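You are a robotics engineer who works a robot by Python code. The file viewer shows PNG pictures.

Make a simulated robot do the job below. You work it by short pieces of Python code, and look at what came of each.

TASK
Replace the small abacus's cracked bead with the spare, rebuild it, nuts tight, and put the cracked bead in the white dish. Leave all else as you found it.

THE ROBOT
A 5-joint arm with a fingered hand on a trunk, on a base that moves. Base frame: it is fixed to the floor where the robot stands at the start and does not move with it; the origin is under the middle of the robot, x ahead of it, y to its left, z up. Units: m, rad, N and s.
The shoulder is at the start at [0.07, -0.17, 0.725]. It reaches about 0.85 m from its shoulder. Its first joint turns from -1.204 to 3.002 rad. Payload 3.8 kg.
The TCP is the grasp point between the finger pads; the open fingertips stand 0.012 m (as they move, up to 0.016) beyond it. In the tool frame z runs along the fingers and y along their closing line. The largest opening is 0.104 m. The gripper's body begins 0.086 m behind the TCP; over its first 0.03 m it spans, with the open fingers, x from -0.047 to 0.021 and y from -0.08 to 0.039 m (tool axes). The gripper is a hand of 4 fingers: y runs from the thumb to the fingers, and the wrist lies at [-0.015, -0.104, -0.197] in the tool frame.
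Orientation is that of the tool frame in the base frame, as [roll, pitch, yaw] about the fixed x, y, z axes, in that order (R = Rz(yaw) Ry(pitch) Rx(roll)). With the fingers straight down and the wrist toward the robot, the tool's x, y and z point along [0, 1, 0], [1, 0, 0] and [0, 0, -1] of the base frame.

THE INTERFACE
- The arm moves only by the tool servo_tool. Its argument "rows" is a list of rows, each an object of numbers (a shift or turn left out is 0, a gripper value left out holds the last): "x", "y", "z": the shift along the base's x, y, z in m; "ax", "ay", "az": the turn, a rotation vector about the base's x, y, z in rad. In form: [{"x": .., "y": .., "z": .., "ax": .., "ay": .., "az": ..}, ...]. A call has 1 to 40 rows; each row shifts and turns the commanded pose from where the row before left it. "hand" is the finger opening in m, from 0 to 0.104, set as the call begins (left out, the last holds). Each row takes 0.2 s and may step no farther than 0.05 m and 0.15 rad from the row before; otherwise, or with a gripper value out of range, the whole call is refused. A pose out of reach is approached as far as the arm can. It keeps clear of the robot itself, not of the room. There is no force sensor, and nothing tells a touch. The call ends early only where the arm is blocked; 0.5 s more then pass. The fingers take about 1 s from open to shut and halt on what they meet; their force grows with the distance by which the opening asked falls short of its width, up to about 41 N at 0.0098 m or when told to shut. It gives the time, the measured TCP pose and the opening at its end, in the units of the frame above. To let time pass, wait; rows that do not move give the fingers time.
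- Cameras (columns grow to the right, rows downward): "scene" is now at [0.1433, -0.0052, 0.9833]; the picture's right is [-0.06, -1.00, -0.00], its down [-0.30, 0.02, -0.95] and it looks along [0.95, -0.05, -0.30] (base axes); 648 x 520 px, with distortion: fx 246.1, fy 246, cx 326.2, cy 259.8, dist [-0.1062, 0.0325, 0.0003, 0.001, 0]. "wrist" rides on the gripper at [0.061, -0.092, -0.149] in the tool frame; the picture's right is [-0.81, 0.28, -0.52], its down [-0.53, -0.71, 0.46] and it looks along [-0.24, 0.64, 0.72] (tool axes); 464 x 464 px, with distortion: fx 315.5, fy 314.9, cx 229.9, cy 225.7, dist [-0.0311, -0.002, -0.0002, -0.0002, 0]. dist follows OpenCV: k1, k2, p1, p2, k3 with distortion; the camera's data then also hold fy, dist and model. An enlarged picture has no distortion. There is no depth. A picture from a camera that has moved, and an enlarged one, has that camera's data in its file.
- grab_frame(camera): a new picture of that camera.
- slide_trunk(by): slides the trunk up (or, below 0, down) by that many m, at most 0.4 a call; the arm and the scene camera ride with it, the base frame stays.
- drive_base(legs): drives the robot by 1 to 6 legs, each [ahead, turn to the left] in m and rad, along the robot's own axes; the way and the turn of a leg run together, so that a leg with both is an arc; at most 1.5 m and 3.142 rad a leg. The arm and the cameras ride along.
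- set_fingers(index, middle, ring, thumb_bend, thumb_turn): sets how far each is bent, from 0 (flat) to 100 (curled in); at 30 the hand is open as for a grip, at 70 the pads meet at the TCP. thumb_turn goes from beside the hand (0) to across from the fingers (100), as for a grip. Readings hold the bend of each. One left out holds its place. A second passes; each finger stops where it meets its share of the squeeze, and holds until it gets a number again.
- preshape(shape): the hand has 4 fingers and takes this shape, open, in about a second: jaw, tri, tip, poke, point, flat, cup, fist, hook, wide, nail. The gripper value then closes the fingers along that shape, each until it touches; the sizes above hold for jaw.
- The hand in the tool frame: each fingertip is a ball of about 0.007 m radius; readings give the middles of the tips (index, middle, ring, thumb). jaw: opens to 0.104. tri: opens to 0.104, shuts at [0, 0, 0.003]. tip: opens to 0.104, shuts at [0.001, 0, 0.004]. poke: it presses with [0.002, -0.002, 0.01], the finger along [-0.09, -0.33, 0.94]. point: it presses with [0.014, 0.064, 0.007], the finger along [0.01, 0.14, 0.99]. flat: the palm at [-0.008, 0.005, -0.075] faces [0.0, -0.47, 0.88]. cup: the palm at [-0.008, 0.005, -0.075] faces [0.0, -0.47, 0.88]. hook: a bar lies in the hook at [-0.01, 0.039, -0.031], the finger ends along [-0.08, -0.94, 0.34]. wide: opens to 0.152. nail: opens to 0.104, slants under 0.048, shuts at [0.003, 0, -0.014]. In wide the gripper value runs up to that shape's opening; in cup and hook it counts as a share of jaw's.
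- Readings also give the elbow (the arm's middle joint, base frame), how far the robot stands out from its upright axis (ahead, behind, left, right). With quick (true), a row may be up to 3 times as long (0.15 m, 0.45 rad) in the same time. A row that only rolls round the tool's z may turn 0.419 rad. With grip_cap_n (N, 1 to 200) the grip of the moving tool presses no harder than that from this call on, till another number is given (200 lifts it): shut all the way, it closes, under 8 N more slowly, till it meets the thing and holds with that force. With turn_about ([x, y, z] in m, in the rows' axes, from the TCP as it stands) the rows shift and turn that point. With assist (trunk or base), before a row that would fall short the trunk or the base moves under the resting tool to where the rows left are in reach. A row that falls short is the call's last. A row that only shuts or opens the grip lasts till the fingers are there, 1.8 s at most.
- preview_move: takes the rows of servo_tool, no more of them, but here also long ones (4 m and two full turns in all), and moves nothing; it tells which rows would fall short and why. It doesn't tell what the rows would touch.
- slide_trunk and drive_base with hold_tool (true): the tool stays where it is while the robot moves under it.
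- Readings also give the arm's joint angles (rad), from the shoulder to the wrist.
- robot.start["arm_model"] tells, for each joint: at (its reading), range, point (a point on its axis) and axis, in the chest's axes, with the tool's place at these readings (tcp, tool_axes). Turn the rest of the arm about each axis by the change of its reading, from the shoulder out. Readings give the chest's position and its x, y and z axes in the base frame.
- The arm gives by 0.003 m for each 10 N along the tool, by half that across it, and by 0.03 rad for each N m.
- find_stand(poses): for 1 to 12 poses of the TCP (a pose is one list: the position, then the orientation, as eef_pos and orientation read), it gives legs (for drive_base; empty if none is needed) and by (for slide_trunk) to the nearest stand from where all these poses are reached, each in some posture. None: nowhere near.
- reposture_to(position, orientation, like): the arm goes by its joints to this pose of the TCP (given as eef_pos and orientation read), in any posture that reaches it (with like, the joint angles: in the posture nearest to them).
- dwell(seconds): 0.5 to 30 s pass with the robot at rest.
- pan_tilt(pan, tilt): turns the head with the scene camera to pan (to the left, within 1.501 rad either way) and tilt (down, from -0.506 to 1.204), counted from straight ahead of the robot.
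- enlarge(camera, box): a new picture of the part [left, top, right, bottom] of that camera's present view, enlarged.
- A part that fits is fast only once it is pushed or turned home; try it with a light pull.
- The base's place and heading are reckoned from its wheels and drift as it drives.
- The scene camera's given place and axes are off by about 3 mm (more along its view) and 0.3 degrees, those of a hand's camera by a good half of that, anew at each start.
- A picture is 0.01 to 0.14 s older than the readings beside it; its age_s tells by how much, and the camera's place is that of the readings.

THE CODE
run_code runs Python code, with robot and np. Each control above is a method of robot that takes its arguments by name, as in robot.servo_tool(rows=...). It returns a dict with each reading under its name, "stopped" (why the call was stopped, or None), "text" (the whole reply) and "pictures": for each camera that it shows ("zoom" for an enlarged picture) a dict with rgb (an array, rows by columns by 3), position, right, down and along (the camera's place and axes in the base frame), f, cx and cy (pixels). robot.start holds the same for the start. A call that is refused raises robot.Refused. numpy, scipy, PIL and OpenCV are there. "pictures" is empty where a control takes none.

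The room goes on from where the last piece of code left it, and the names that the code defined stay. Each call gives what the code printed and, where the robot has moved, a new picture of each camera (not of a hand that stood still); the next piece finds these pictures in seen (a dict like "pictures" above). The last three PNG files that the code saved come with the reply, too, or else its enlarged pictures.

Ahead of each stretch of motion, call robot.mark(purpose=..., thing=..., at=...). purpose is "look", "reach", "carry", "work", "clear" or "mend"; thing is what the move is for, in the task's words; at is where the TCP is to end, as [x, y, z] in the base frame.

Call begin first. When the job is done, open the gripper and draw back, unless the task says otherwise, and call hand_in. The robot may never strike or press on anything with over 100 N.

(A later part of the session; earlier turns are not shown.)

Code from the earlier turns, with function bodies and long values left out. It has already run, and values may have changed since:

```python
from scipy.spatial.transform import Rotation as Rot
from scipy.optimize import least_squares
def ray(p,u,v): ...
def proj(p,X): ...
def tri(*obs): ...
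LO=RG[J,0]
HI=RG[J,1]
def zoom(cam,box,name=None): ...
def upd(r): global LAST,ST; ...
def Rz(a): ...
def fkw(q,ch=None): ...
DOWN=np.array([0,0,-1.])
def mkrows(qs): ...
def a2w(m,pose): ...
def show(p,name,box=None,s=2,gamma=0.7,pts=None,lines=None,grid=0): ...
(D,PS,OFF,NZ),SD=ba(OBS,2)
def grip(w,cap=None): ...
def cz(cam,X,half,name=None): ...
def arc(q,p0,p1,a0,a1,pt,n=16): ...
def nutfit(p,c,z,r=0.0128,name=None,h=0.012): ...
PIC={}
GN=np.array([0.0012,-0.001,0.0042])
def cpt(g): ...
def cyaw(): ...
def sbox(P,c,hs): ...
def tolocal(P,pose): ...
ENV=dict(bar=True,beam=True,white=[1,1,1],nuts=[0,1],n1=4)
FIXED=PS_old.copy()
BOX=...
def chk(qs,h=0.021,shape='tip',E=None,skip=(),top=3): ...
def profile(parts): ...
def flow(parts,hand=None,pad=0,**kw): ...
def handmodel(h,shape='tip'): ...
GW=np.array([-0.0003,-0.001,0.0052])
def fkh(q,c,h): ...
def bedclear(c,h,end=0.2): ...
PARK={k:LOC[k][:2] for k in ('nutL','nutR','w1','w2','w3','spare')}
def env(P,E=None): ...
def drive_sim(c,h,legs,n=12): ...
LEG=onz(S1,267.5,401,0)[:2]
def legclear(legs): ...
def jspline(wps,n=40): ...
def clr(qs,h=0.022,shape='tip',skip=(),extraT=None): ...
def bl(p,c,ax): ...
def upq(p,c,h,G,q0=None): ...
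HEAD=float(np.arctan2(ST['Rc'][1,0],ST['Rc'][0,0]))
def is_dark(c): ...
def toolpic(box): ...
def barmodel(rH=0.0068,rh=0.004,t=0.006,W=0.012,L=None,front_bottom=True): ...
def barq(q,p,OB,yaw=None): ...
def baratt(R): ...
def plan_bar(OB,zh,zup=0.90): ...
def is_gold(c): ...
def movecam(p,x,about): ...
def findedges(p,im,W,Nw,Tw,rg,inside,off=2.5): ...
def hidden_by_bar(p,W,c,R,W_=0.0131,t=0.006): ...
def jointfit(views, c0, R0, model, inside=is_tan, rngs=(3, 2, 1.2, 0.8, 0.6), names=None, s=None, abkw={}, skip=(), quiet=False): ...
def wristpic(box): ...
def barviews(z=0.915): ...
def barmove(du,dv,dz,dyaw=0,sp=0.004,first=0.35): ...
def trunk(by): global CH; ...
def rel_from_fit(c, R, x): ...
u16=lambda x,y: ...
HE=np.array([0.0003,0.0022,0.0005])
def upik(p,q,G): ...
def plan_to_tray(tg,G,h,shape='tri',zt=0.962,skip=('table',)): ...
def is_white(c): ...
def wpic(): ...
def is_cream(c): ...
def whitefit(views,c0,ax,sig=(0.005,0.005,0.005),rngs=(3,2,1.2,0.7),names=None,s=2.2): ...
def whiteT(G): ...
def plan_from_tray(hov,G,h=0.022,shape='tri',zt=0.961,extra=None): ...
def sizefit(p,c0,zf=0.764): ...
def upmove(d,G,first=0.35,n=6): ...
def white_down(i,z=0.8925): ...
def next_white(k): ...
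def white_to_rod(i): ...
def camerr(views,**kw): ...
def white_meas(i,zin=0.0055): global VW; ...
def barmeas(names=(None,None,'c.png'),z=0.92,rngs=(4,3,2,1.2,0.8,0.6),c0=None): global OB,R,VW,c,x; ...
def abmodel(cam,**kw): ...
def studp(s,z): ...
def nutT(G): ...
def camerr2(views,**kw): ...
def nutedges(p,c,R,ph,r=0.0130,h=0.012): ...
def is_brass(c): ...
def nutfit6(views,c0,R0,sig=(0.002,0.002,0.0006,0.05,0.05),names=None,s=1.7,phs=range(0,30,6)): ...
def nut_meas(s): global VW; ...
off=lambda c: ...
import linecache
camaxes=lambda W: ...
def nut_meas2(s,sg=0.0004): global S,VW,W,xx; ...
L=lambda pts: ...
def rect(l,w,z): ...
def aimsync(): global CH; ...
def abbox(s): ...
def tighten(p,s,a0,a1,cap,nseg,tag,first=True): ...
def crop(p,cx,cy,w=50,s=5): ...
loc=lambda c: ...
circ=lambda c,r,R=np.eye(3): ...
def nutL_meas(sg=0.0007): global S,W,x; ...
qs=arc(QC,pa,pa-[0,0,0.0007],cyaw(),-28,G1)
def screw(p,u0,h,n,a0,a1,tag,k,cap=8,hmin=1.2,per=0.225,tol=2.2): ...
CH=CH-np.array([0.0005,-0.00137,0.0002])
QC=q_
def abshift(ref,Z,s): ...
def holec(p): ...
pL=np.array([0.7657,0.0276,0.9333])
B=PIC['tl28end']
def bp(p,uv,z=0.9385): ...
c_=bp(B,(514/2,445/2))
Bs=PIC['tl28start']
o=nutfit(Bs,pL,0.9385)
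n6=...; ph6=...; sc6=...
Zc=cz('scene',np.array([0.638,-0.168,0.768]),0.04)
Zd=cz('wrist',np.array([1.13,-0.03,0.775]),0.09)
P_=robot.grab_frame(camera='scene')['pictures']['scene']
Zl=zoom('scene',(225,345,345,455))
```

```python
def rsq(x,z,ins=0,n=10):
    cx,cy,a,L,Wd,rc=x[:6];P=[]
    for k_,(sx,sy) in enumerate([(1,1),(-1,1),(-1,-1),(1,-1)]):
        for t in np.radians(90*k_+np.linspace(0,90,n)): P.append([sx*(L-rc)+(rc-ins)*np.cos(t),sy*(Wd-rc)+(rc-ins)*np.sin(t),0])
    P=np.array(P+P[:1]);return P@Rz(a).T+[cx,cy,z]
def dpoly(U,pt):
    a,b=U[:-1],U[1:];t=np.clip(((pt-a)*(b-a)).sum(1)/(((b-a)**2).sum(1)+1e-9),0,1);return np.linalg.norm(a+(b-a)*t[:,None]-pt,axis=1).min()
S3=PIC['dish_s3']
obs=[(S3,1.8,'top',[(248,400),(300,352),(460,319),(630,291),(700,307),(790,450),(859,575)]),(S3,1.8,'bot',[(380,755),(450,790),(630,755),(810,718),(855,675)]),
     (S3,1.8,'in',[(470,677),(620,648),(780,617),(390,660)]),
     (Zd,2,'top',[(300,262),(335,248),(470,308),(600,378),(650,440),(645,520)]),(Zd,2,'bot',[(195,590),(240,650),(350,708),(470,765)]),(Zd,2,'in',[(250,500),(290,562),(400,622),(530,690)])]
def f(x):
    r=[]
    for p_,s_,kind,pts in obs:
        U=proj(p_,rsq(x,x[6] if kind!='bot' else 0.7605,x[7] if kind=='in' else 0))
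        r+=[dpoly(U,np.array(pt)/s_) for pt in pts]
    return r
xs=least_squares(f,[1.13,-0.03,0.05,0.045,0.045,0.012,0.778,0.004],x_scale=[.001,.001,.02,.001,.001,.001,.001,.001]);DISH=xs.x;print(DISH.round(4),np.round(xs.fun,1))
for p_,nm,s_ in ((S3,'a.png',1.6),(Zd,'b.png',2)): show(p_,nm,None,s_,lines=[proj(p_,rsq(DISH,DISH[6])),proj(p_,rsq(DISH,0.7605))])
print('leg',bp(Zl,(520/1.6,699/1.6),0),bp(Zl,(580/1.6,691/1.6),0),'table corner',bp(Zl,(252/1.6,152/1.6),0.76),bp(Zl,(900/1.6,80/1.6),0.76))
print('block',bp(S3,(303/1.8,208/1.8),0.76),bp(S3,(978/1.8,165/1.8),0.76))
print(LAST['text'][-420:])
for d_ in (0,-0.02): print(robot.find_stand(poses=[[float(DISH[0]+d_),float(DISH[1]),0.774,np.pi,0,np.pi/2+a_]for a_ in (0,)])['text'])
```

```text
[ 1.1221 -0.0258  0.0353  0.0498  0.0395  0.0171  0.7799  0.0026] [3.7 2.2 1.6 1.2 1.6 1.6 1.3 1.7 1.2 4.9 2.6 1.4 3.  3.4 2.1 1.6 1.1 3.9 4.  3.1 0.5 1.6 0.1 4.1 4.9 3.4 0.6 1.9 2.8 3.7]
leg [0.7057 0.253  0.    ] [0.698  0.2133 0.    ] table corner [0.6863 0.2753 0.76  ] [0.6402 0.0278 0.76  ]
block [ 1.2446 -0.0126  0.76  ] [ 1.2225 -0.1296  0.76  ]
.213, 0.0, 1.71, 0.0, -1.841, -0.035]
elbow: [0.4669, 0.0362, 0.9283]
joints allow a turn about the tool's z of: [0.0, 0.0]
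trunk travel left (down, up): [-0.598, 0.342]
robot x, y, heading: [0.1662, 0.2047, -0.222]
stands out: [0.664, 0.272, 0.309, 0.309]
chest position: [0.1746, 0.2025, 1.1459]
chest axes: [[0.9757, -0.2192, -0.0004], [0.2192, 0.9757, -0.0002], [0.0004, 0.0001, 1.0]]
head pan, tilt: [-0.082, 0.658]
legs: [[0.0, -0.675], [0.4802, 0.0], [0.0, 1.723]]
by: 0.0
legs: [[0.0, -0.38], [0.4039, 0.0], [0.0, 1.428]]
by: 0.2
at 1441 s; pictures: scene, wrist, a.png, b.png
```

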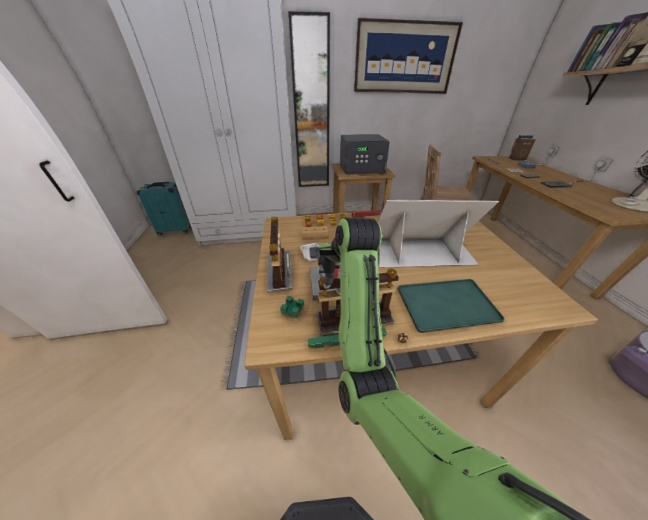

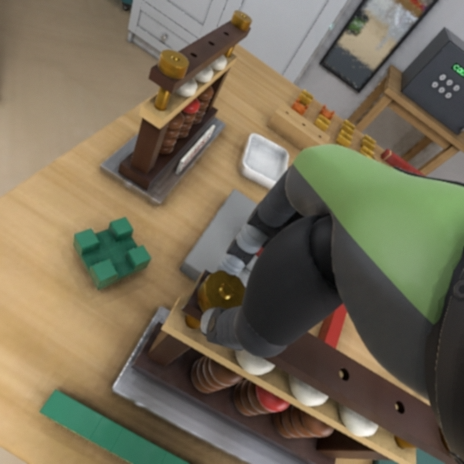

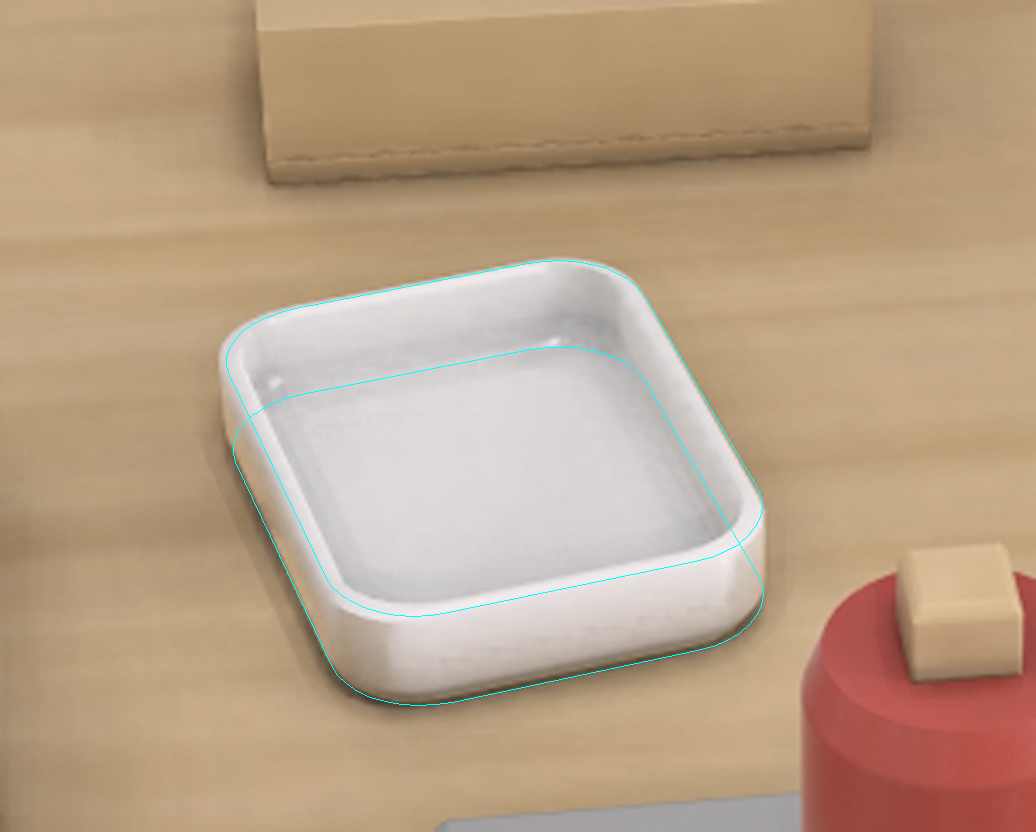

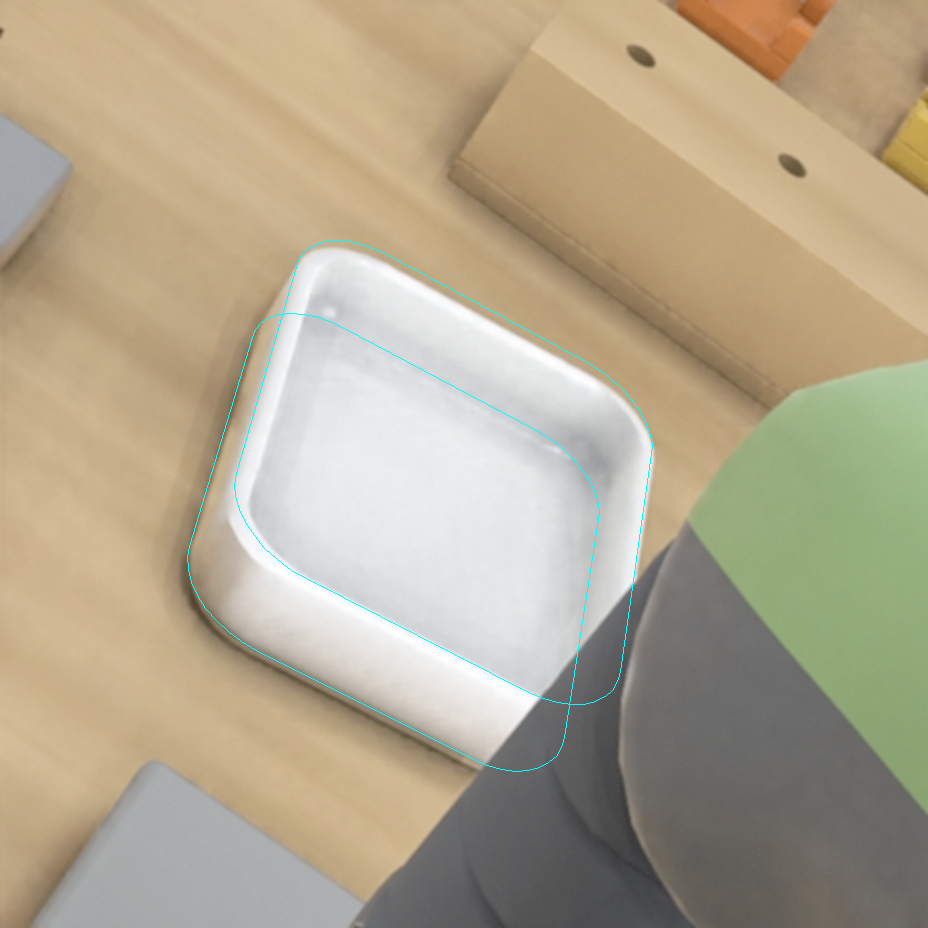

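```python
print(CH,HEAD,ST['c'],PS[1],FIXED)
ENV['nuts']=[1,1]
dl=tolocal(np.array([[DISH[0],DISH[1],0]]),FIXED)[0];print(dl, tolocal(np.array([[1.2446,-0.0126,0],[1.2225,-0.1296,0]]),FIXED))
BOX['block']=((-0.075,0.49,0.785),(0.062,0.02,0.025))
LEG=np.array([0.722,0.23]);C0=np.array([0.1662,0.2047]);H0=-0.222
from contextlib import contextmanager
@contextmanager
def stand(c,h):
    global CH,HEAD
    o=(CH,HEAD);CH,HEAD=np.array(c),h
    try: yield
    finally: CH,HEAD=o
def chest_at(c,h,z): return np.r_[c+0.0087*np.array([np.cos(h),np.sin(h)]),z]
tgD=np.array([DISH[0],DISH[1],0.772]);res=[]
for a in (0.15,0.17,0.19,0.21,0.23):
  for t in (0,0.2,0.4,0.6,0.8):
    legs=[[a,t]];S_=drive_sim(C0,H0,legs);c,h=S_[-1];lc=legclear(legs);bc=min(bedclear(c_,h_,0.16) for c_,h_ in S_)
    row=[]
    for z in (1.05,1.10,1.146,1.20):
        ch=chest_at(c,h,z);q,e,yw=upq(tgD,ch,h,GW,np.array([1.2,0.1,0.5,-0.8,0]))
        with stand(ch,h): cl=chk([q],0.024,'tri',skip=('table',),top=1)[0]
        row.append((z,round(e*1000),round(q[2],2),cl[0],cl[2]))
    print(a,t,'leg',lc,'bed',round(bc,3),row)
```

```text
[0.1687 0.201  1.1474] -0.2210876224881144 [0.1746 0.2025 1.1459] [ 0.7537 -0.063  -0.1342] [ 0.759  -0.0618 -0.1792]
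[-0.1001  0.3509  0.    ] [[-0.1349  0.4691  0.    ]
 [-0.0159  0.4682  0.    ]]
0.15 0 leg 0.087 bed 0.283 [(1.05, 34, 0.18, 10.4, 'bar'), (1.1, 41, 0.18, 23.7, 'sample'), (1.146, 50, 0.19, 22.1, 'tower'), (1.2, 64, 0.19, 18.9, 'tower')]
0.15 0.2 leg 0.106 bed 0.251 [(1.05, 6, 0.19, 7.1, 'sample'), (1.1, 12, 0.19, 7.8, 'sample'), (1.146, 21, 0.19, 8.9, 'sample'), (1.2, 35, 0.19, 10.8, 'sample')]
0.15 0.4 leg 0.105 bed 0.231 [(1.05, 0, 0.73, -50.1, 'bar'), (1.1, 0, 0.61, -24.8, 'nut-1'), (1.146, 0, 0.38, -9.2, 'sample'), (1.2, 11, 0.19, -6.4, 'sample')]
0.15 0.6 leg 0.085 bed 0.221 [(1.05, 0, 0.91, -49.8, 'bar'), (1.1, 0, 0.83, -48.0, 'nut-1'), (1.146, 0, 0.71, -31.5, 'sample'), (1.2, 0, 0.43, -26.7, 'sample')]
0.15 0.8 leg 0.045 bed 0.214 [(1.05, 0, 0.89, -60.6, 'bar'), (1.1, 0, 0.81, -48.5, 'postL'), (1.146, 0, 0.71, -33.8, 'sample'), (1.2, 0, 0.5, -33.8, 'sample')]
0.17 0 leg 0.067 bed 0.283 [(1.05, 19, 0.18, 15.7, 'bar'), (1.1, 26, 0.18, 22.0, 'sample'), (1.146, 35, 0.18, 24.0, 'sample'), (1.2, 49, 0.19, 26.4, 'sample')]
0.17 0.2 leg 0.086 bed 0.253 [(1.05, 0, 0.58, -33.3, 'bar'), (1.1, 0, 0.4, 5.6, 'sample'), (1.146, 6, 0.19, 6.8, 'sample'), (1.2, 20, 0.19, 8.8, 'sample')]
0.17 0.4 leg 0.086 bed 0.234 [(1.05, 0, 0.93, -51.0, 'white1'), (1.1, 0, 0.85, -45.0, 'bar'), (1.146, 0, 0.72, -18.4, 'nut-1'), (1.2, 0, 0.42, -10.4, 'sample')]
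0.17 0.6 leg 0.066 bed 0.224 [(1.05, 0, 1.06, -55.6, 'beam'), (1.1, 0, 0.99, -56.9, 'bar'), (1.146, 0, 0.89, -35.2, 'nut-1'), (1.2, 0, 0.71, -32.2, 'sample')]
0.17 0.8 leg 0.027 bed 0.217 [(1.05, 0, 0.99, -54.6, 'postL'), (1.1, 0, 0.92, -59.0, 'nut-1'), (1.146, 0, 0.83, -33.8, 'sample'), (1.2, 0, 0.69, -33.8, 'sample')]
0.19 0 leg 0.047 bed 0.283 [(1.05, 5, 0.18, 17.9, 'sample'), (1.1, 11, 0.18, 20.2, 'sample'), (1.146, 20, 0.18, 22.4, 'sample'), (1.2, 34, 0.19, 24.9, 'sample')]
0.19 0.2 leg 0.066 bed 0.254 [(1.05, 0, 0.83, -51.9, 'bar'), (1.1, 0, 0.74, -33.6, 'bar'), (1.146, 0, 0.58, 4.2, 'nut-1'), (1.2, 5, 0.19, 6.7, 'sample')]
0.19 0.4 leg 0.067 bed 0.237 [(1.05, 0, 1.09, -62.5, 'beam'), (1.1, 0, 1.02, -51.7, 'bar'), (1.146, 0, 0.92, -34.6, 'bar'), (1.2, 0, 0.73, -13.4, 'sample')]
0.19 0.6 leg 0.047 bed 0.227 [(1.05, 0, 1.18, -62.6, 'beam'), (1.1, 0, 1.12, -51.8, 'bar'), (1.146, 0, 1.04, -45.5, 'bar'), (1.2, 0, 0.89, -33.8, 'sample')]
0.19 0.8 leg 0.009 bed 0.219 [(1.05, 0, 1.07, -41.5, 'postL'), (1.1, 0, 1.0, -56.9, 'nut-1'), (1.146, 0, 0.93, -35.9, 'postL'), (1.2, 0, 0.81, -33.8, 'sample')]
0.21 0 leg 0.027 bed 0.283 [(1.05, 0, 0.58, -35.6, 'bar'), (1.1, 0, 0.41, 10.5, 'bar'), (1.146, 5, 0.18, 20.6, 'sample'), (1.2, 19, 0.18, 23.4, 'sample')]
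0.21 0.2 leg 0.047 bed 0.256 [(1.05, 0, 1.01, -62.0, 'white1'), (1.1, 0, 0.93, -52.5, 'bar'), (1.146, 0, 0.82, -24.5, 'bar'), (1.2, 0, 0.6, 5.5, 'sample')]
0.21 0.4 leg 0.047 bed 0.24 [(1.05, 0, 1.22, -56.6, 'rod1'), (1.1, 0, 1.16, -60.5, 'white1'), (1.146, 0, 1.07, -49.8, 'bar'), (1.2, 0, 0.92, -15.4, 'sample')]
0.21 0.6 leg 0.028 bed 0.229 [(1.05, 0, 1.29, -51.6, 'beam'), (1.1, 0, 1.23, -63.2, 'white1'), (1.146, 0, 1.16, -58.5, 'bar'), (1.2, 0, 1.03, -33.8, 'sample')]
0.21 0.8 leg -0.009 bed 0.222 [(1.05, 0, 1.13, -52.9, 'bar'), (1.1, 0, 1.07, -43.2, 'nut-1'), (1.146, 0, 1.0, -38.1, 'nut-1'), (1.2, 0, 0.9, -33.8, 'sample')]
0.23 0 leg 0.007 bed 0.283 [(1.05, 0, 0.82, -56.7, 'bar'), (1.1, 0, 0.73, -34.0, 'bar'), (1.146, 0, 0.57, 8.6, 'bar'), (1.2, 4, 0.18, 21.7, 'sample')]
0.23 0.2 leg 0.027 bed 0.258 [(1.05, 0, 1.16, -57.7, 'rod1'), (1.1, 0, 1.09, -56.7, 'white1'), (1.146, 0, 1.0, -45.9, 'bar'), (1.2, 0, 0.83, -1.0, 'nut-1')]
0.23 0.4 leg 0.028 bed 0.242 [(1.05, 0, 1.34, -64.8, 'stack1'), (1.1, 0, 1.28, -65.1, 'beam'), (1.146, 0, 1.2, -53.7, 'bar'), (1.2, 0, 1.07, -26.3, 'bar')]
0.23 0.6 leg 0.009 bed 0.232 [(1.05, 0, 1.39, -48.6, 'stack1'), (1.1, 0, 1.33, -63.1, 'white1'), (1.146, 0, 1.27, -63.7, 'bar'), (1.2, 0, 1.15, -33.8, 'sample')]
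0.23 0.8 leg -0.027 bed 0.224 [(1.05, 0, 1.18, -60.7, 'bar'), (1.1, 0, 1.11, -37.8, 'nut-1'), (1.146, 0, 1.05, -31.4, 'nut-1'), (1.2, 0, 0.97, -33.8, 'sample')]
at 1441 s; pictures: none, as the robot has not moved
```

```python
Zs=zoom('scene',(250,205,330,300));show(Zs,'a.png',None,1.7,grid=50)
Zw=cz('wrist',np.array([1.06,0.12,0.86]),0.15);show(Zw,'b.png',None,2,grid=50)
HM=handmodel(0.024,'tri');print({k_:(len(v),v[:,:3].min(0).round(3).tolist(),v[:,:3].max(0).round(3).tolist(),v[:,3].max()) for k_,v in HM.items()})
```

```text
{'index': (20, [0.008, 0.024, -0.068], [0.009, 0.042, 0.005], 0.011), 'thumb': (22, [0.0, -0.04, -0.095], [0.0, -0.024, 0.003], 0.018), 'curl': (21, [-0.033, -0.008, -0.072], [-0.025, 0.025, -0.032], 0.011), 'palm': (44, [-0.032, -0.04, -0.13], [0.008, 0.022, -0.08], 0.022), 'wrist': (5, [-0.015, -0.104, -0.197], [-0.015, -0.05, -0.135], 0.05), 'cam': (13, [0.0, -0.102, -0.16], [0.065, -0.075, -0.155], 0.026), 'middle': (20, [-0.012, 0.024, -0.068], [-0.009, 0.042, 0.006], 0.011)}
at 1441 s; pictures: a.png, b.png
```

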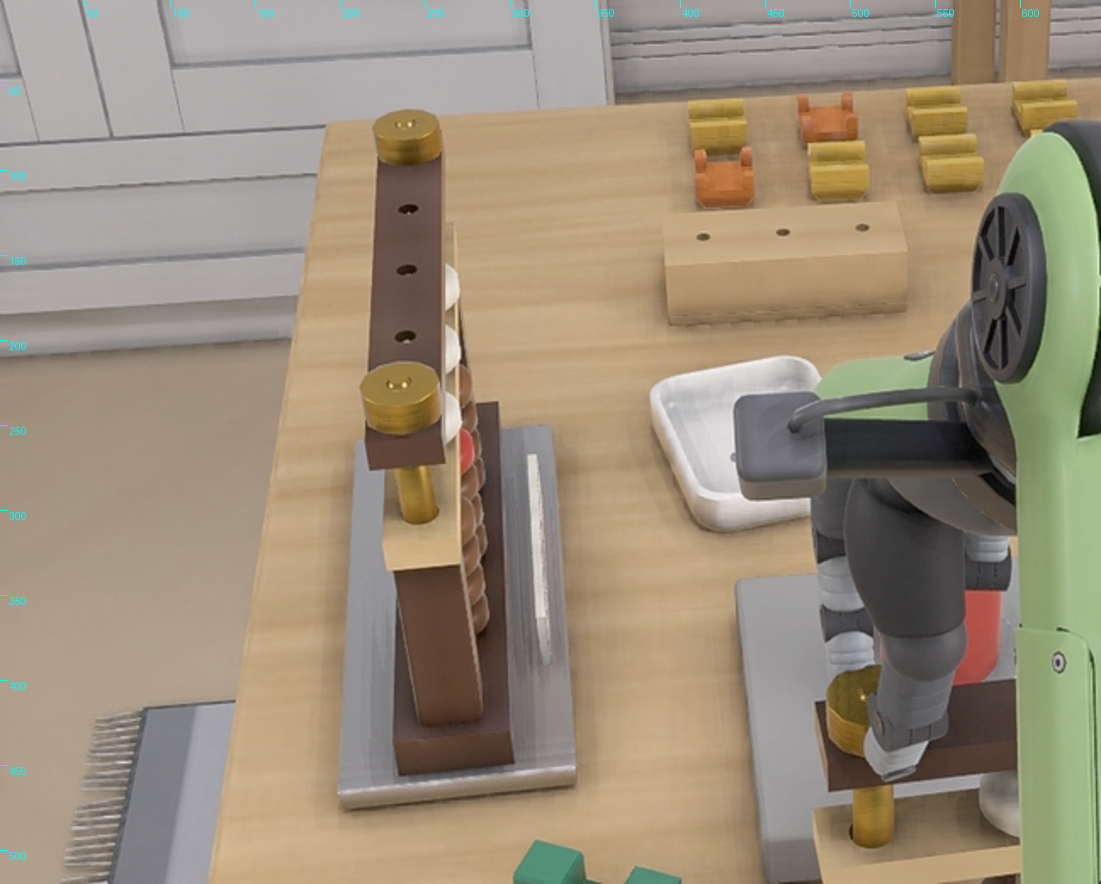

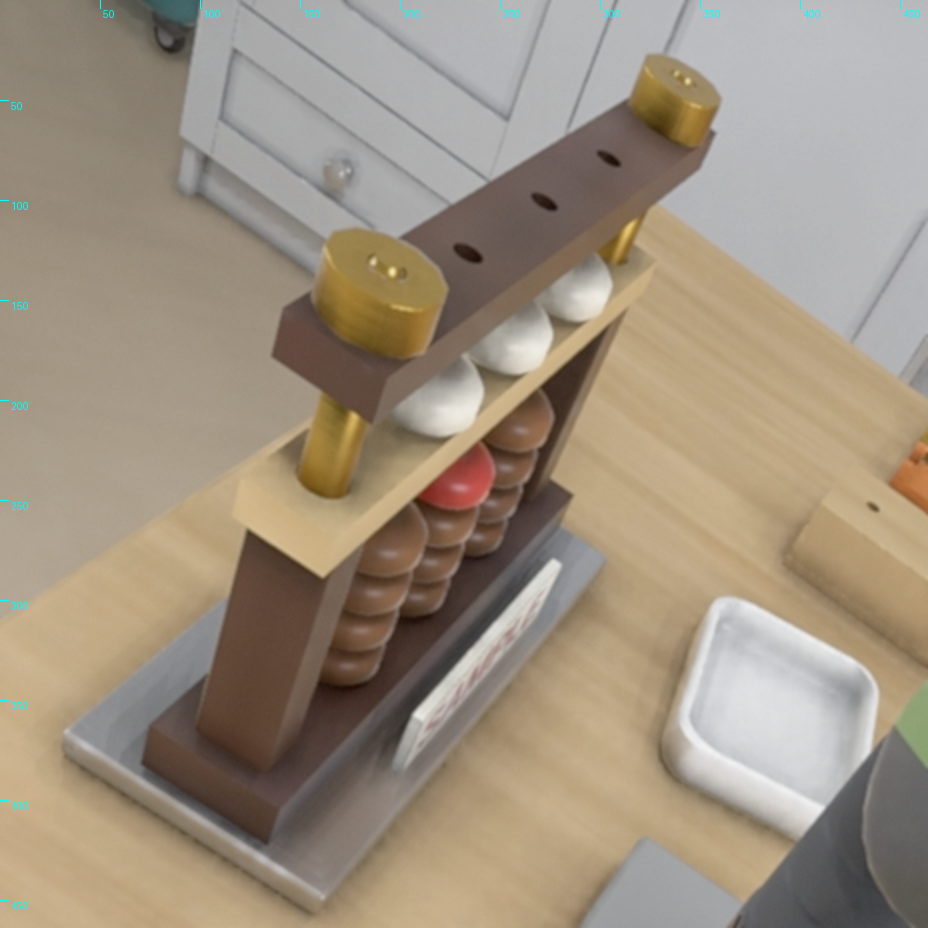

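```python
n1=tri((Zs,399/1.7,384/1.7),(Zw,386/2,264/2));n2=tri((Zs,406/1.7,124/1.7),(Zw,684/2,78/2));print(n1,n2)
SA=np.array([bp(Zs,(399/1.7,384/1.7),0.9405),bp(Zs,(406/1.7,124/1.7),0.9405)]);print(SA,tolocal(SA,FIXED))
print('block top',tri((Zs,703/1.7,237/1.7),(Zw,873/2,507/2)))
_env1=env if '_env1' not in globals() else _env1
BOX.pop('sample',None);SL=tolocal(SA,FIXED);DL=dl.copy();DA=DISH[2]-FIXED[2]
def env(P,E=None):
    o=_env1(P,E);F=tolocal(P,FIXED);t=SL[1,:2]-SL[0,:2];t=t/np.linalg.norm(t);d=F[:,:2]-SL[:,:2].mean(0);Q=np.c_[d@t,d@np.array([-t[1],t[0]]),F[:,2]]
    o['sample']=np.minimum(sbox(Q,(0,0,0.85),(0.112,0.017,0.093)),sbox(Q,(0,0,0.778),(0.116,0.043,0.018)))
    # dish wall (local u is to the right, v ahead)
    d=F[:,:2]-DL[:2];ca,sa=np.cos(DA),np.sin(DA);a=-d[:,0]*sa+d[:,1]*ca;b=d[:,0]*ca+d[:,1]*sa
    qq=np.abs(np.c_[a,b])-[DISH[3]-0.015,DISH[4]-0.015];sd=np.linalg.norm(np.maximum(qq,0),axis=1)+np.minimum(qq.max(1),0)-0.015
    o['dishwall']=np.hypot(np.maximum(np.abs(sd+0.002)-0.002,0),np.maximum(F[:,2]-0.780,0))
    return o
print(env(rsq(DISH,0.785,0.002)[::8])['dishwall'].round(4))
def postures(ch,h,tg,G=GW,tilts=(0,4,8),yaws=range(-50,21,6)):
    out=[]
    for tl in tilts:
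        for dy in yaws:
            a=h+np.radians(dy);yd=np.array([np.cos(a)*np.cos(np.radians(tl)),np.sin(a)*np.cos(np.radians(tl)),np.sin(np.radians(tl))])
            def f(q): P,R=fkh(q,ch,h);return np.r_[P+R@G-tg,0.2*(R[:,1]-yd)]
            r=least_squares(f,[1.3,0,0.5,-0.9,-np.radians(dy)*1.2],bounds=(LO+0.03,HI-0.03),max_nfev=40)
            if np.sqrt(2*r.cost)>5e-4 or r.x[1]<-0.25: continue
            with stand(ch,h): cl=chk([r.x],0.026,'tri',skip=('table','dishwall'),top=1)[0]
            R=fkh(r.x,ch,h)[1];out.append((cl[0],cl[1],cl[2],tl,dy,round(np.degrees(np.arccos(-R[2,2]))),r.x.round(2).tolist()))
    return sorted(out)[::-1]
for a,t in ((0.16,0.1),(0.18,0.0),(0.18,0.12),(0.18,0.25)):
    legs=[[a,t]];c,h=drive_sim(C0,H0,legs)[-1]
    for z in (1.146,1.19,1.23):
        o=postures(chest_at(c,h,z),h,tgD);print(a,t,legclear(legs),z,len(o),o[:1],[u for u in o if u[5]<=15][:1])
```

```text
(array([0.9586, 0.1354, 0.9392]), [0.0024, 0.0024]) (array([1.1367, 0.1075, 0.9417]), [0.002, 0.002])
[[0.9526 0.1365 0.9405]
 [1.1362 0.1091 0.9405]] [[-0.2296  0.1552  0.9405]
 [-0.2354  0.3408  0.9405]]
block top (array([ 1.2314, -0.0308,  0.8096]), [0.0013, 0.0013])
[0.005 0.005 0.005 0.005 0.005 0.005]
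0.16 0.1 0.089 1.146 14 [(6.7, 'wrist', 'tower', 4, -26, 27, [1.1, -0.04, 0.28, -0.55, 0.62])] []
0.16 0.1 0.089 1.19 1 [(-48.4, 'wrist', 'tower', 8, -38, 46, [0.98, -0.03, 0.19, -0.1, 0.9])] []
0.16 0.1 0.089 1.23 0 [] []
0.18 0.0 0.057 1.146 15 [(-1.8, 'arm', 'bar', 4, -20, 29, [1.04, -0.15, 0.4, -0.58, 0.6])] []
0.18 0.0 0.057 1.19 2 [(-52.6, 'wrist', 'tower', 8, -32, 47, [0.94, -0.14, 0.24, -0.1, 0.85])] []
0.18 0.0 0.057 1.23 0 [] []
0.18 0.12 0.071 1.146 28 [(36.8, 'arm', 'nut-1', 4, -2, 6, [1.15, -0.04, 0.28, -0.71, 0.09])] [(36.8, 'arm', 'nut-1', 4, -2, 6, [1.15, -0.04, 0.28, -0.71, 0.09])]
0.18 0.12 0.071 1.19 15 [(18.5, 'wrist', 'tower', 8, -14, 17, [1.02, -0.03, 0.34, -0.53, 0.33])] []
0.18 0.12 0.071 1.23 0 [] []
0.18 0.25 0.078 1.146 36 [(5.0, 'arm', 'nut-1', 0, -8, 1, [1.04, 0.1, 0.55, -0.94, 0.06])] [(5.0, 'arm', 'nut-1', 0, -8, 1, [1.04, 0.1, 0.55, -0.94, 0.06])]
0.18 0.25 0.078 1.19 32 [(33.7, 'cam', 'sample', 0, -20, 8, [1.07, 0.11, 0.31, -0.72, 0.31])] [(33.7, 'cam', 'sample', 0, -20, 8, [1.07, 0.11, 0.31, -0.72, 0.31])]
0.18 0.25 0.078 1.23 17 [(31.4, 'wrist', 'tower', 8, 4, 13, [1.02, 0.09, 0.21, -0.43, -0.17])] [(31.4, 'wrist', 'tower', 8, 4, 13, [1.02, 0.09, 0.21, -0.43, -0.17])]
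at 1441 s; pictures: none, as the robot has not moved
```

```python
for a,t,z in ((0.19,0.22,1.19),(0.19,0.22,1.205)):
  for da,dt in ((0,0),(0.012,0.035),(-0.012,-0.035),(0.012,-0.035),(-0.012,0.035)):
    legs=[[a+da,t+dt]];c,h=drive_sim(C0,H0,legs)[-1];best=[]
    for dx in (-0.008,0,0.008):
        o=postures(chest_at(c,h,z),h,tgD+[dx,0,0],tilts=(0,3,6),yaws=range(-32,3,6));best+=[(u[0],dx)+u[1:6]+(u[6][2],) for u in o[:1]]
    print(a+da,round(t+dt,3),z,legclear(legs),sorted(best)[::-1][:2])
```

```text
0.19 0.22 1.19 0.067 [(36.7, 0.008, 'cam', 'sample', 0, -20, 10, 0.25), (33.8, 0, 'cam', 'sample', 0, -14, 6, 0.41)]
0.202 0.255 1.19 0.057 [(23.0, 0.008, 'arm', 'nut-1', 0, -8, 1, 0.55), (8.9, 0, 'arm', 'nut-1', 0, -8, 1, 0.67)]
0.178 0.185 1.19 0.077 [(40.7, -0.008, 'wrist', 'tower', 0, -20, 13, 0.29), (36.2, 0, 'wrist', 'tower', 6, -8, 7, 0.27)]
0.202 0.185 1.19 0.054 [(37.1, 0.008, 'cam', 'sample', 0, -14, 8, 0.41), (32.7, 0, 'arm', 'nut-1', 0, -2, 0, 0.48)]
0.178 0.255 1.19 0.08 [(36.3, 0.008, 'arm', 'nut-1', 0, -32, 17, 0.38), (33.9, 0, 'arm', 'nut-1', 0, -26, 12, 0.42)]
0.19 0.22 1.205 0.067 [(41.7, 0.008, 'cam', 'sample', 0, -26, 15, 0.19), (37.4, 0, 'cam', 'sample', 0, -20, 10, 0.36)]
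0.202 0.255 1.205 0.057 [(29.7, 0.008, 'arm', 'nut-1', 0, -20, 7, 0.53), (24.1, 0, 'arm', 'nut-1', 0, -8, 1, 0.59)]
0.178 0.185 1.205 0.077 [(34.1, -0.008, 'wrist', 'tower', 6, -2, 6, 0.29), (25.1, 0, 'wrist', 'tower', 3, -26, 19, 0.25)]
0.202 0.185 1.205 0.054 [(41.1, 0.008, 'cam', 'sample', 0, -20, 13, 0.38), (38.0, 0, 'cam', 'sample', 0, -14, 8, 0.46)]
0.178 0.255 1.205 0.08 [(34.7, 0, 'arm', 'nut-1', 0, -32, 17, 0.42), (34.1, 0.008, 'cam', 'sample', 6, -20, 11, 0.32)]
at 1441 s; pictures: none, as the robot has not moved
```

```python
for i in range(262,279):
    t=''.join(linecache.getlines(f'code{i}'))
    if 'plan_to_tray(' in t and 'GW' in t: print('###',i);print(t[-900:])
CB=np.array([0.6377,-0.1683,0.7678]);PKc=PARK.pop('cracked')
tg=CB+[0,0,0.0008]-HE*[1,0.3,1];hv=tg+[0,0,0.06]
p0=cpt(GN);V=[upik(p0+[0,0,0.014],QC,GN)];q=V[-1]
for p in [p0+[-0.008,-0.003,0.028],p0+[-0.05,-0.03,0.026],np.array([0.665,-0.09,0.92]),hv+[0.002,0.012,0.03],hv]: q=upik(p,q,GW);V.append(q)
qs=jspline([QC]+V,40);print((clr(qs,0.027,'tip')*1000).round(0),np.minimum(np.array(qs)-LO,HI-np.array(qs)).min().round(3),np.array(qs)[:,1].min())
for q in qs[::4]+qs[-1:]: P,R=fkw(q);print((P+R@GW).round(4),np.degrees(np.arccos(min(1,-R[2,2]))).round(1),np.degrees(np.arctan2(R[1,1],R[0,1])).round(1),q.round(2))
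print(chk([qs[-1]],0.06,'tri',top=4));qd=upik(tg,qs[-1],GW);print(chk([qd],0.031,'tri',top=5),qd)
```

```text
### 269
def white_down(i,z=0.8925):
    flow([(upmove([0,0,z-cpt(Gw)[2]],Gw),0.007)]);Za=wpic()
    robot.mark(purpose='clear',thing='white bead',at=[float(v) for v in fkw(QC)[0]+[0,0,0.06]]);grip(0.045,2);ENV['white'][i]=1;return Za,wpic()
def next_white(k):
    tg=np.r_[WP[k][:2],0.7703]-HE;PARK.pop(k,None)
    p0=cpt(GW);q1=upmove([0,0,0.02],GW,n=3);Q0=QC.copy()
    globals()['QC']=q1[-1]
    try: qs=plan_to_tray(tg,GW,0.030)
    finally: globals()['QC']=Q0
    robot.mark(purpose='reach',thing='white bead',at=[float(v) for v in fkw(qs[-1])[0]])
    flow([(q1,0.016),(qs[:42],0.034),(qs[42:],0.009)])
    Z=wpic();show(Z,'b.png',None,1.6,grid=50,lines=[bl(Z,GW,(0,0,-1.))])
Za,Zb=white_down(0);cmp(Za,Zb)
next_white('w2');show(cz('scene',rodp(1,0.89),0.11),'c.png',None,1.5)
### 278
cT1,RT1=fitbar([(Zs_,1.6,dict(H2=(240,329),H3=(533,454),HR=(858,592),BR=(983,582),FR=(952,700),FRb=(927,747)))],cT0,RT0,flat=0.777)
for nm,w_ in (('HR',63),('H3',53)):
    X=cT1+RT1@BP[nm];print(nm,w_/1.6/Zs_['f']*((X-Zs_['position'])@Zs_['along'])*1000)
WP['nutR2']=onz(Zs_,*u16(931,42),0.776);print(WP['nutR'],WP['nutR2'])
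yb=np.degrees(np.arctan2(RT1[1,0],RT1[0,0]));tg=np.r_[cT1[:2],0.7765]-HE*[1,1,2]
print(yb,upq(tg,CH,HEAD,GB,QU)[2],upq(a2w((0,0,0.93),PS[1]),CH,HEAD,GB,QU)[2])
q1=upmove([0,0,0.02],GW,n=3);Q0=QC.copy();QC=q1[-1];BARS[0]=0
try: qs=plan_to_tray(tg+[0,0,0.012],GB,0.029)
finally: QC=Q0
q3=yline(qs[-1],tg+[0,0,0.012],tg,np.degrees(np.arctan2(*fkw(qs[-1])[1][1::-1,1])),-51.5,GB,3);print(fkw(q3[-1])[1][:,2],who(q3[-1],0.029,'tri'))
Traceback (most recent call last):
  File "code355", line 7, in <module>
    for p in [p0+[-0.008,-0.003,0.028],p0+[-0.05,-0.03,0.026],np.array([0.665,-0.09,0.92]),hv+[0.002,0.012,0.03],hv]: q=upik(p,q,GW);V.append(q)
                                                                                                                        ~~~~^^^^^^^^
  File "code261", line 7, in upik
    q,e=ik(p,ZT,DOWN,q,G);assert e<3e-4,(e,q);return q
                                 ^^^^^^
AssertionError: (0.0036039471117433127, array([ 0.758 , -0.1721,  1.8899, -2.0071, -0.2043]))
at 1441 s; pictures: none, as the robot has not moved
```

```python
def softik(p,q,G,ch=None,h=None,Rt=None):
    ch=CH if ch is None else ch;h=HEAD if h is None else h;lo=LO+0.07;lo[1]=-0.245;hi=HI-0.07
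    def f(q_): P,R=fkh(q_,ch,h);return np.r_[P+R@G-p,0.004*(R[:,2]-DOWN) if Rt is None else 0.004*Rot.from_matrix(R@Rt.T).as_rotvec()]
    return least_squares(f,np.clip(q,lo+1e-3,hi-1e-3),bounds=(lo,hi),xtol=1e-12,ftol=1e-12).x
tg=np.r_[CB[:2],0.7663]-HE*[1,0.4,1];hv=tg+[0,0,0.06]
p0=cpt(GN);V=[arc(QC,p0,p0+[0,0,0.013],cyaw(),cyaw()+2,GN)[-1]];q=V[-1]
for p in [p0+[-0.006,-0.003,0.026],p0+[-0.045,-0.028,0.026],np.array([0.67,-0.085,0.915]),hv+[0.004,0.014,0.03],hv]: q=softik(p,q,GW);V.append(q)
qs=jspline([QC]+V,40);print((clr(qs,0.027,'tip')*1000).round(0),np.minimum(np.array(qs)-LO,HI-np.array(qs)).min().round(3),np.array(qs)[:,1].min())
for q in qs[::4]+qs[-1:]: P,R=fkw(q);print((P+R@GW).round(4),np.degrees(np.arccos(min(1,-R[2,2]))).round(1),np.degrees(np.arctan2(R[1,1],R[0,1])).round(1),q.round(2))
print(chk([qs[-1]],0.06,'tri',top=4));qd=upik(tg,qs[-1],GW);print(chk([qd],0.030,'tri',top=5),qd)
print(robot.preview_move(rows=mkrows([QC]+profile([(qs[:8],0.012),(qs[8:],0.03)])))['text'])
```

```text
[ 6.  7.  9. 11. 12. 13. 15. 16. 17. 17. 18. 18. 19. 20. 22. 24. 25. 27. 25. 22. 20. 20. 21. 23. 25. 27. 28. 28. 29. 32. 34. 36. 39. 40. 42. 44. 46.
 48. 49. 50.] 0.07 -0.22655711383931842
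[0.766  0.0263 0.9377] 6.9 -1.6 [ 0.79 -0.21  1.68 -1.84 -0.05]
[0.7644 0.026  0.9511] 4.3 2.2 [ 0.82 -0.22  1.67 -1.87 -0.12]
[0.7602 0.0246 0.9602] 0.1 8.6 [ 0.84 -0.23  1.68 -1.9  -0.25]
[0.7464 0.0171 0.964 ] 2.2 6.9 [ 0.8  -0.22  1.78 -1.93 -0.24]
[0.7221 0.0008 0.9614] 5.7 2.9 [ 0.72 -0.18  1.95 -1.94 -0.2 ]
[ 0.7008 -0.0311  0.9449] 5.9 -4.0 [ 0.65 -0.11  2.03 -1.94 -0.12]
[ 0.6761 -0.0752  0.9226] 4.5 -13.4 [ 0.57  0.01  2.09 -1.94  0.01]
[ 0.6573 -0.1112  0.8939] 1.7 -22.3 [ 0.51  0.11  2.08 -1.92  0.15]
[ 0.6453 -0.1458  0.8671] 0.4 -31.0 [ 0.45  0.19  2.05 -1.88  0.29]
[ 0.6383 -0.1629  0.8426] 0.2 -35.0 [ 0.4   0.24  2.02 -1.82  0.36]
[ 0.6374 -0.1692  0.8258] 0.0 -36.0 [ 0.37  0.25  1.99 -1.76  0.39]
[(37.7, 'index', 'beam', 0), (42.6, 'index', 'postR', 0), (47.6, 'index', 'base', 0), (50.1, 'middle', 'rim', 0)]
[(-1.5, 'middle', 'table', 0), (19.7, 'index', 'plate', 0), (19.7, 'middle', 'rim', 0), (34.8, 'index', 'base', 0), (38.3, 'thumb', 'boat', 0)] [ 0.2633  0.236   1.8986 -1.5594  0.3846]
every row is in reach
fingertips at the last pose, as now bent (base frame): [[0.649, -0.176, 0.827], [0.631, -0.175, 0.889], [0.619, -0.189, 0.897], [0.62, -0.158, 0.829]]
at 1441 s; pictures: scene, wrist
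```

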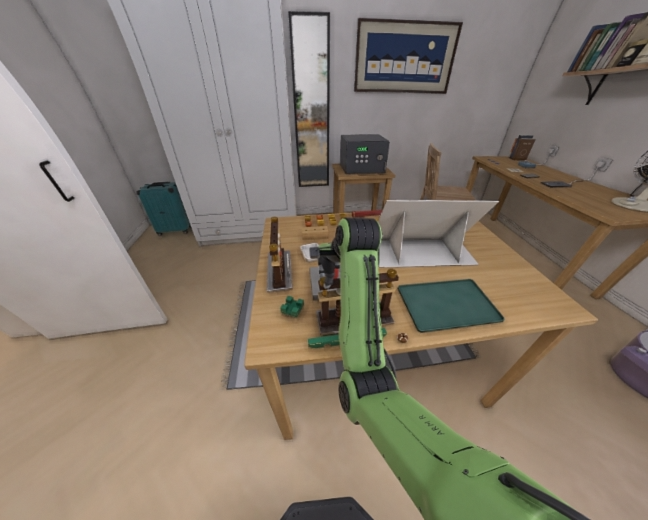

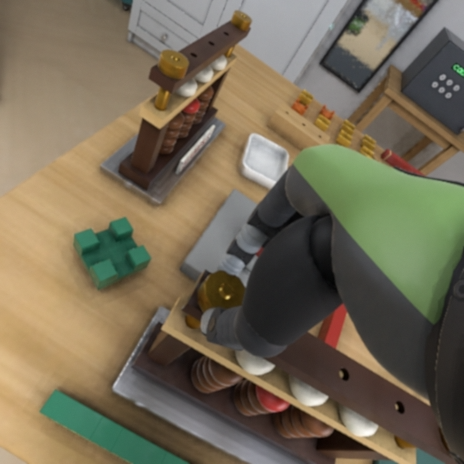

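```python
robot.mark(purpose='clear',thing='left nut',at=[float(v) for v in ST['p']+[0,0,0.02]])
grip(0.041)
robot.mark(purpose='reach',thing='cracked bead',at=[float(v) for v in fkw(qd)[0]])
flow([(qs[:8],0.012),(qs[8:],0.03)])
r=upd(robot.preshape(shape='tri'));print(r['time'],r['fingertips'],r['opening'],r['stopped'])
Zw=cz('wrist',CB,0.04);show(Zw,'a.png',None,2,grid=50,lines=[proj(Zw,circ(CB,0.0155)),proj(Zw,circ(CB+[0,0,0.0075],0.004))])
show(cz('scene',a2w((0,0,0.87),PS[1]),0.14),'b.png',None,1.8)
print(ST['q'],QC,Rot.from_matrix(ST['R']@fkw(QC)[1].T).as_rotvec())
```

```text
t 1442.6 grip 0.041 stop None p [0.7659 0.0255 0.937 ] op 0.0408 bend [54.0, 94.0, 95.0, 54.0, 100.0] tips [0.0001, 0.0279, 0.004] [-0.0002, -0.0283, 0.0033]
t 1446.6 n 17 stop None p [ 0.6387 -0.1677  0.8299] err [ 0.3  1.8 -1.1] bend [54.0, 93.0, 95.0, 54.0, 100.0] tip [0.0001, 0.0279, 0.004]
1447.5 [[0.0082, 0.0585, 0.0031], [-0.0088, 0.0536, 0.0046], [-0.025, -0.0071, -0.0559], [0.0001, -0.0589, 0.0018]] 0.0962 None
[ 0.353  0.257  2.016 -1.766  0.41 ] [ 0.3666  0.2472  1.9914 -1.7597  0.3895] [-0.0011 -0.0099 -0.0157]
at 1448 s; pictures: scene, wrist, a.png, b.png
```

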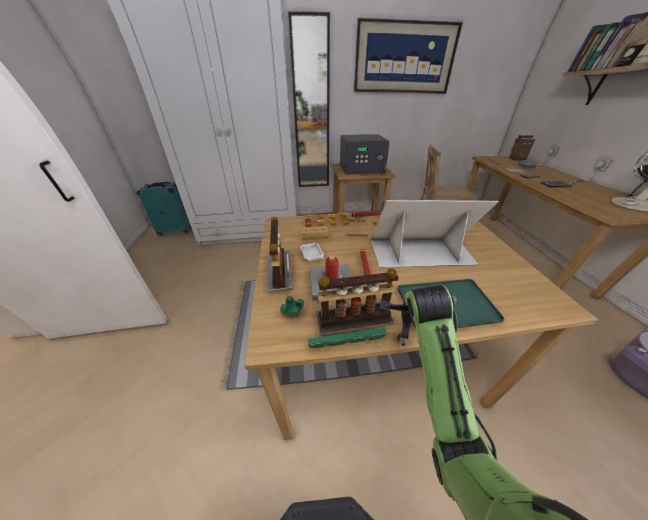

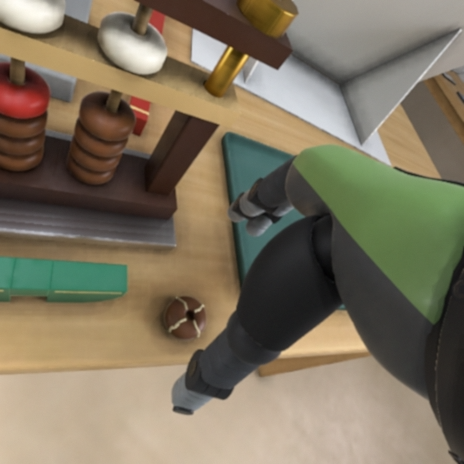

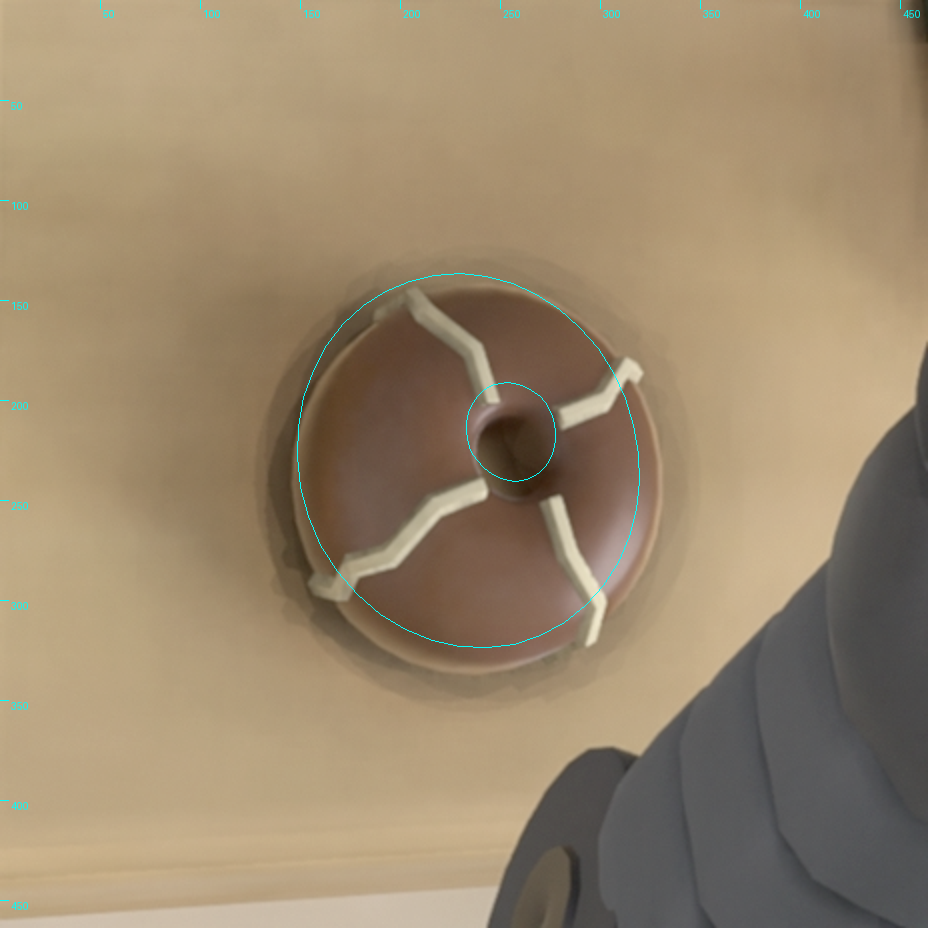

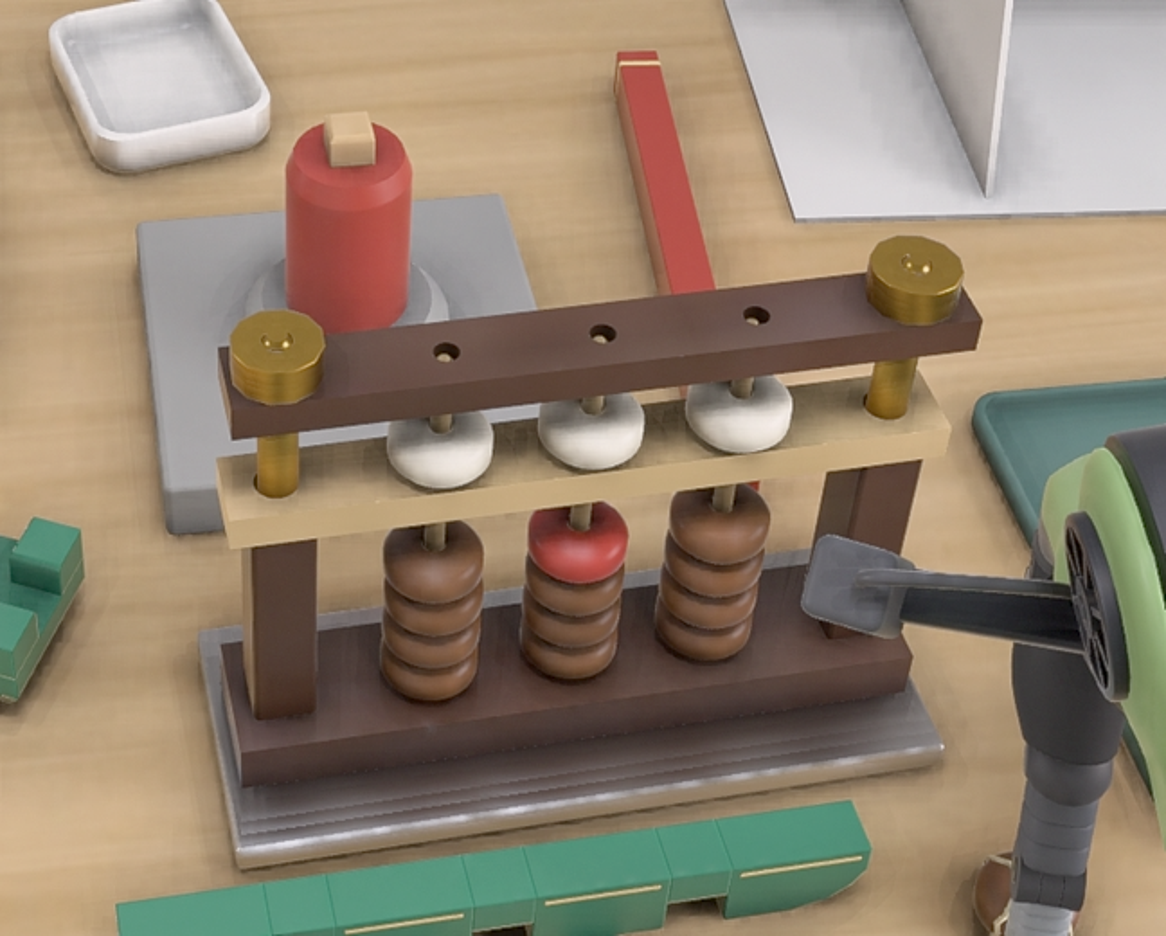

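```python
PIC['rebuilt']=cz('scene',a2w((0,0,0.87),PS[1]),0.14)
cb=bp(Zw,(478/2,480/2),0.7678);print(cb)
tg=np.array([cb[0],cb[1]-0.0012,0.7668]);qs=upmove(tg-cpt(GW),GW,first=0.5,n=10)
print(chk(qs[:4],0.06,'tri',top=2),chk(qs,0.030,'tri',top=3))
flow([(qs[:7],0.014),(qs[7:],0.007)],hand=0.045,pad=1)
Z=wpic();show(Z,'b.png',None,1.8,grid=50,lines=[bl(Z,GW,(0,0,-1.))]);print(LAST['fingertips'])
```

```text
[ 0.6356 -0.1682  0.7678]
[(28.2, 'middle', 'rim', 3), (34.9, 'middle', 'table', 3)] [(-0.5, 'middle', 'table', 9), (19.3, 'middle', 'rim', 9), (21.8, 'index', 'plate', 9)]
t 1450.8 n 8 stop None p [ 0.6369 -0.1688  0.7715] err [ 0.3  0.9 -0.5] bend [53.0, 53.0, 95.0, 53.0, 100.0] tip [0.0079, 0.0287, 0.0023]
[[0.0079, 0.0287, 0.0023], [-0.0094, 0.03, 0.0032], [-0.0257, -0.0077, -0.056], [0.0001, -0.0306, 0.0029]]
at 1451 s; pictures: scene, wrist, b.png
```

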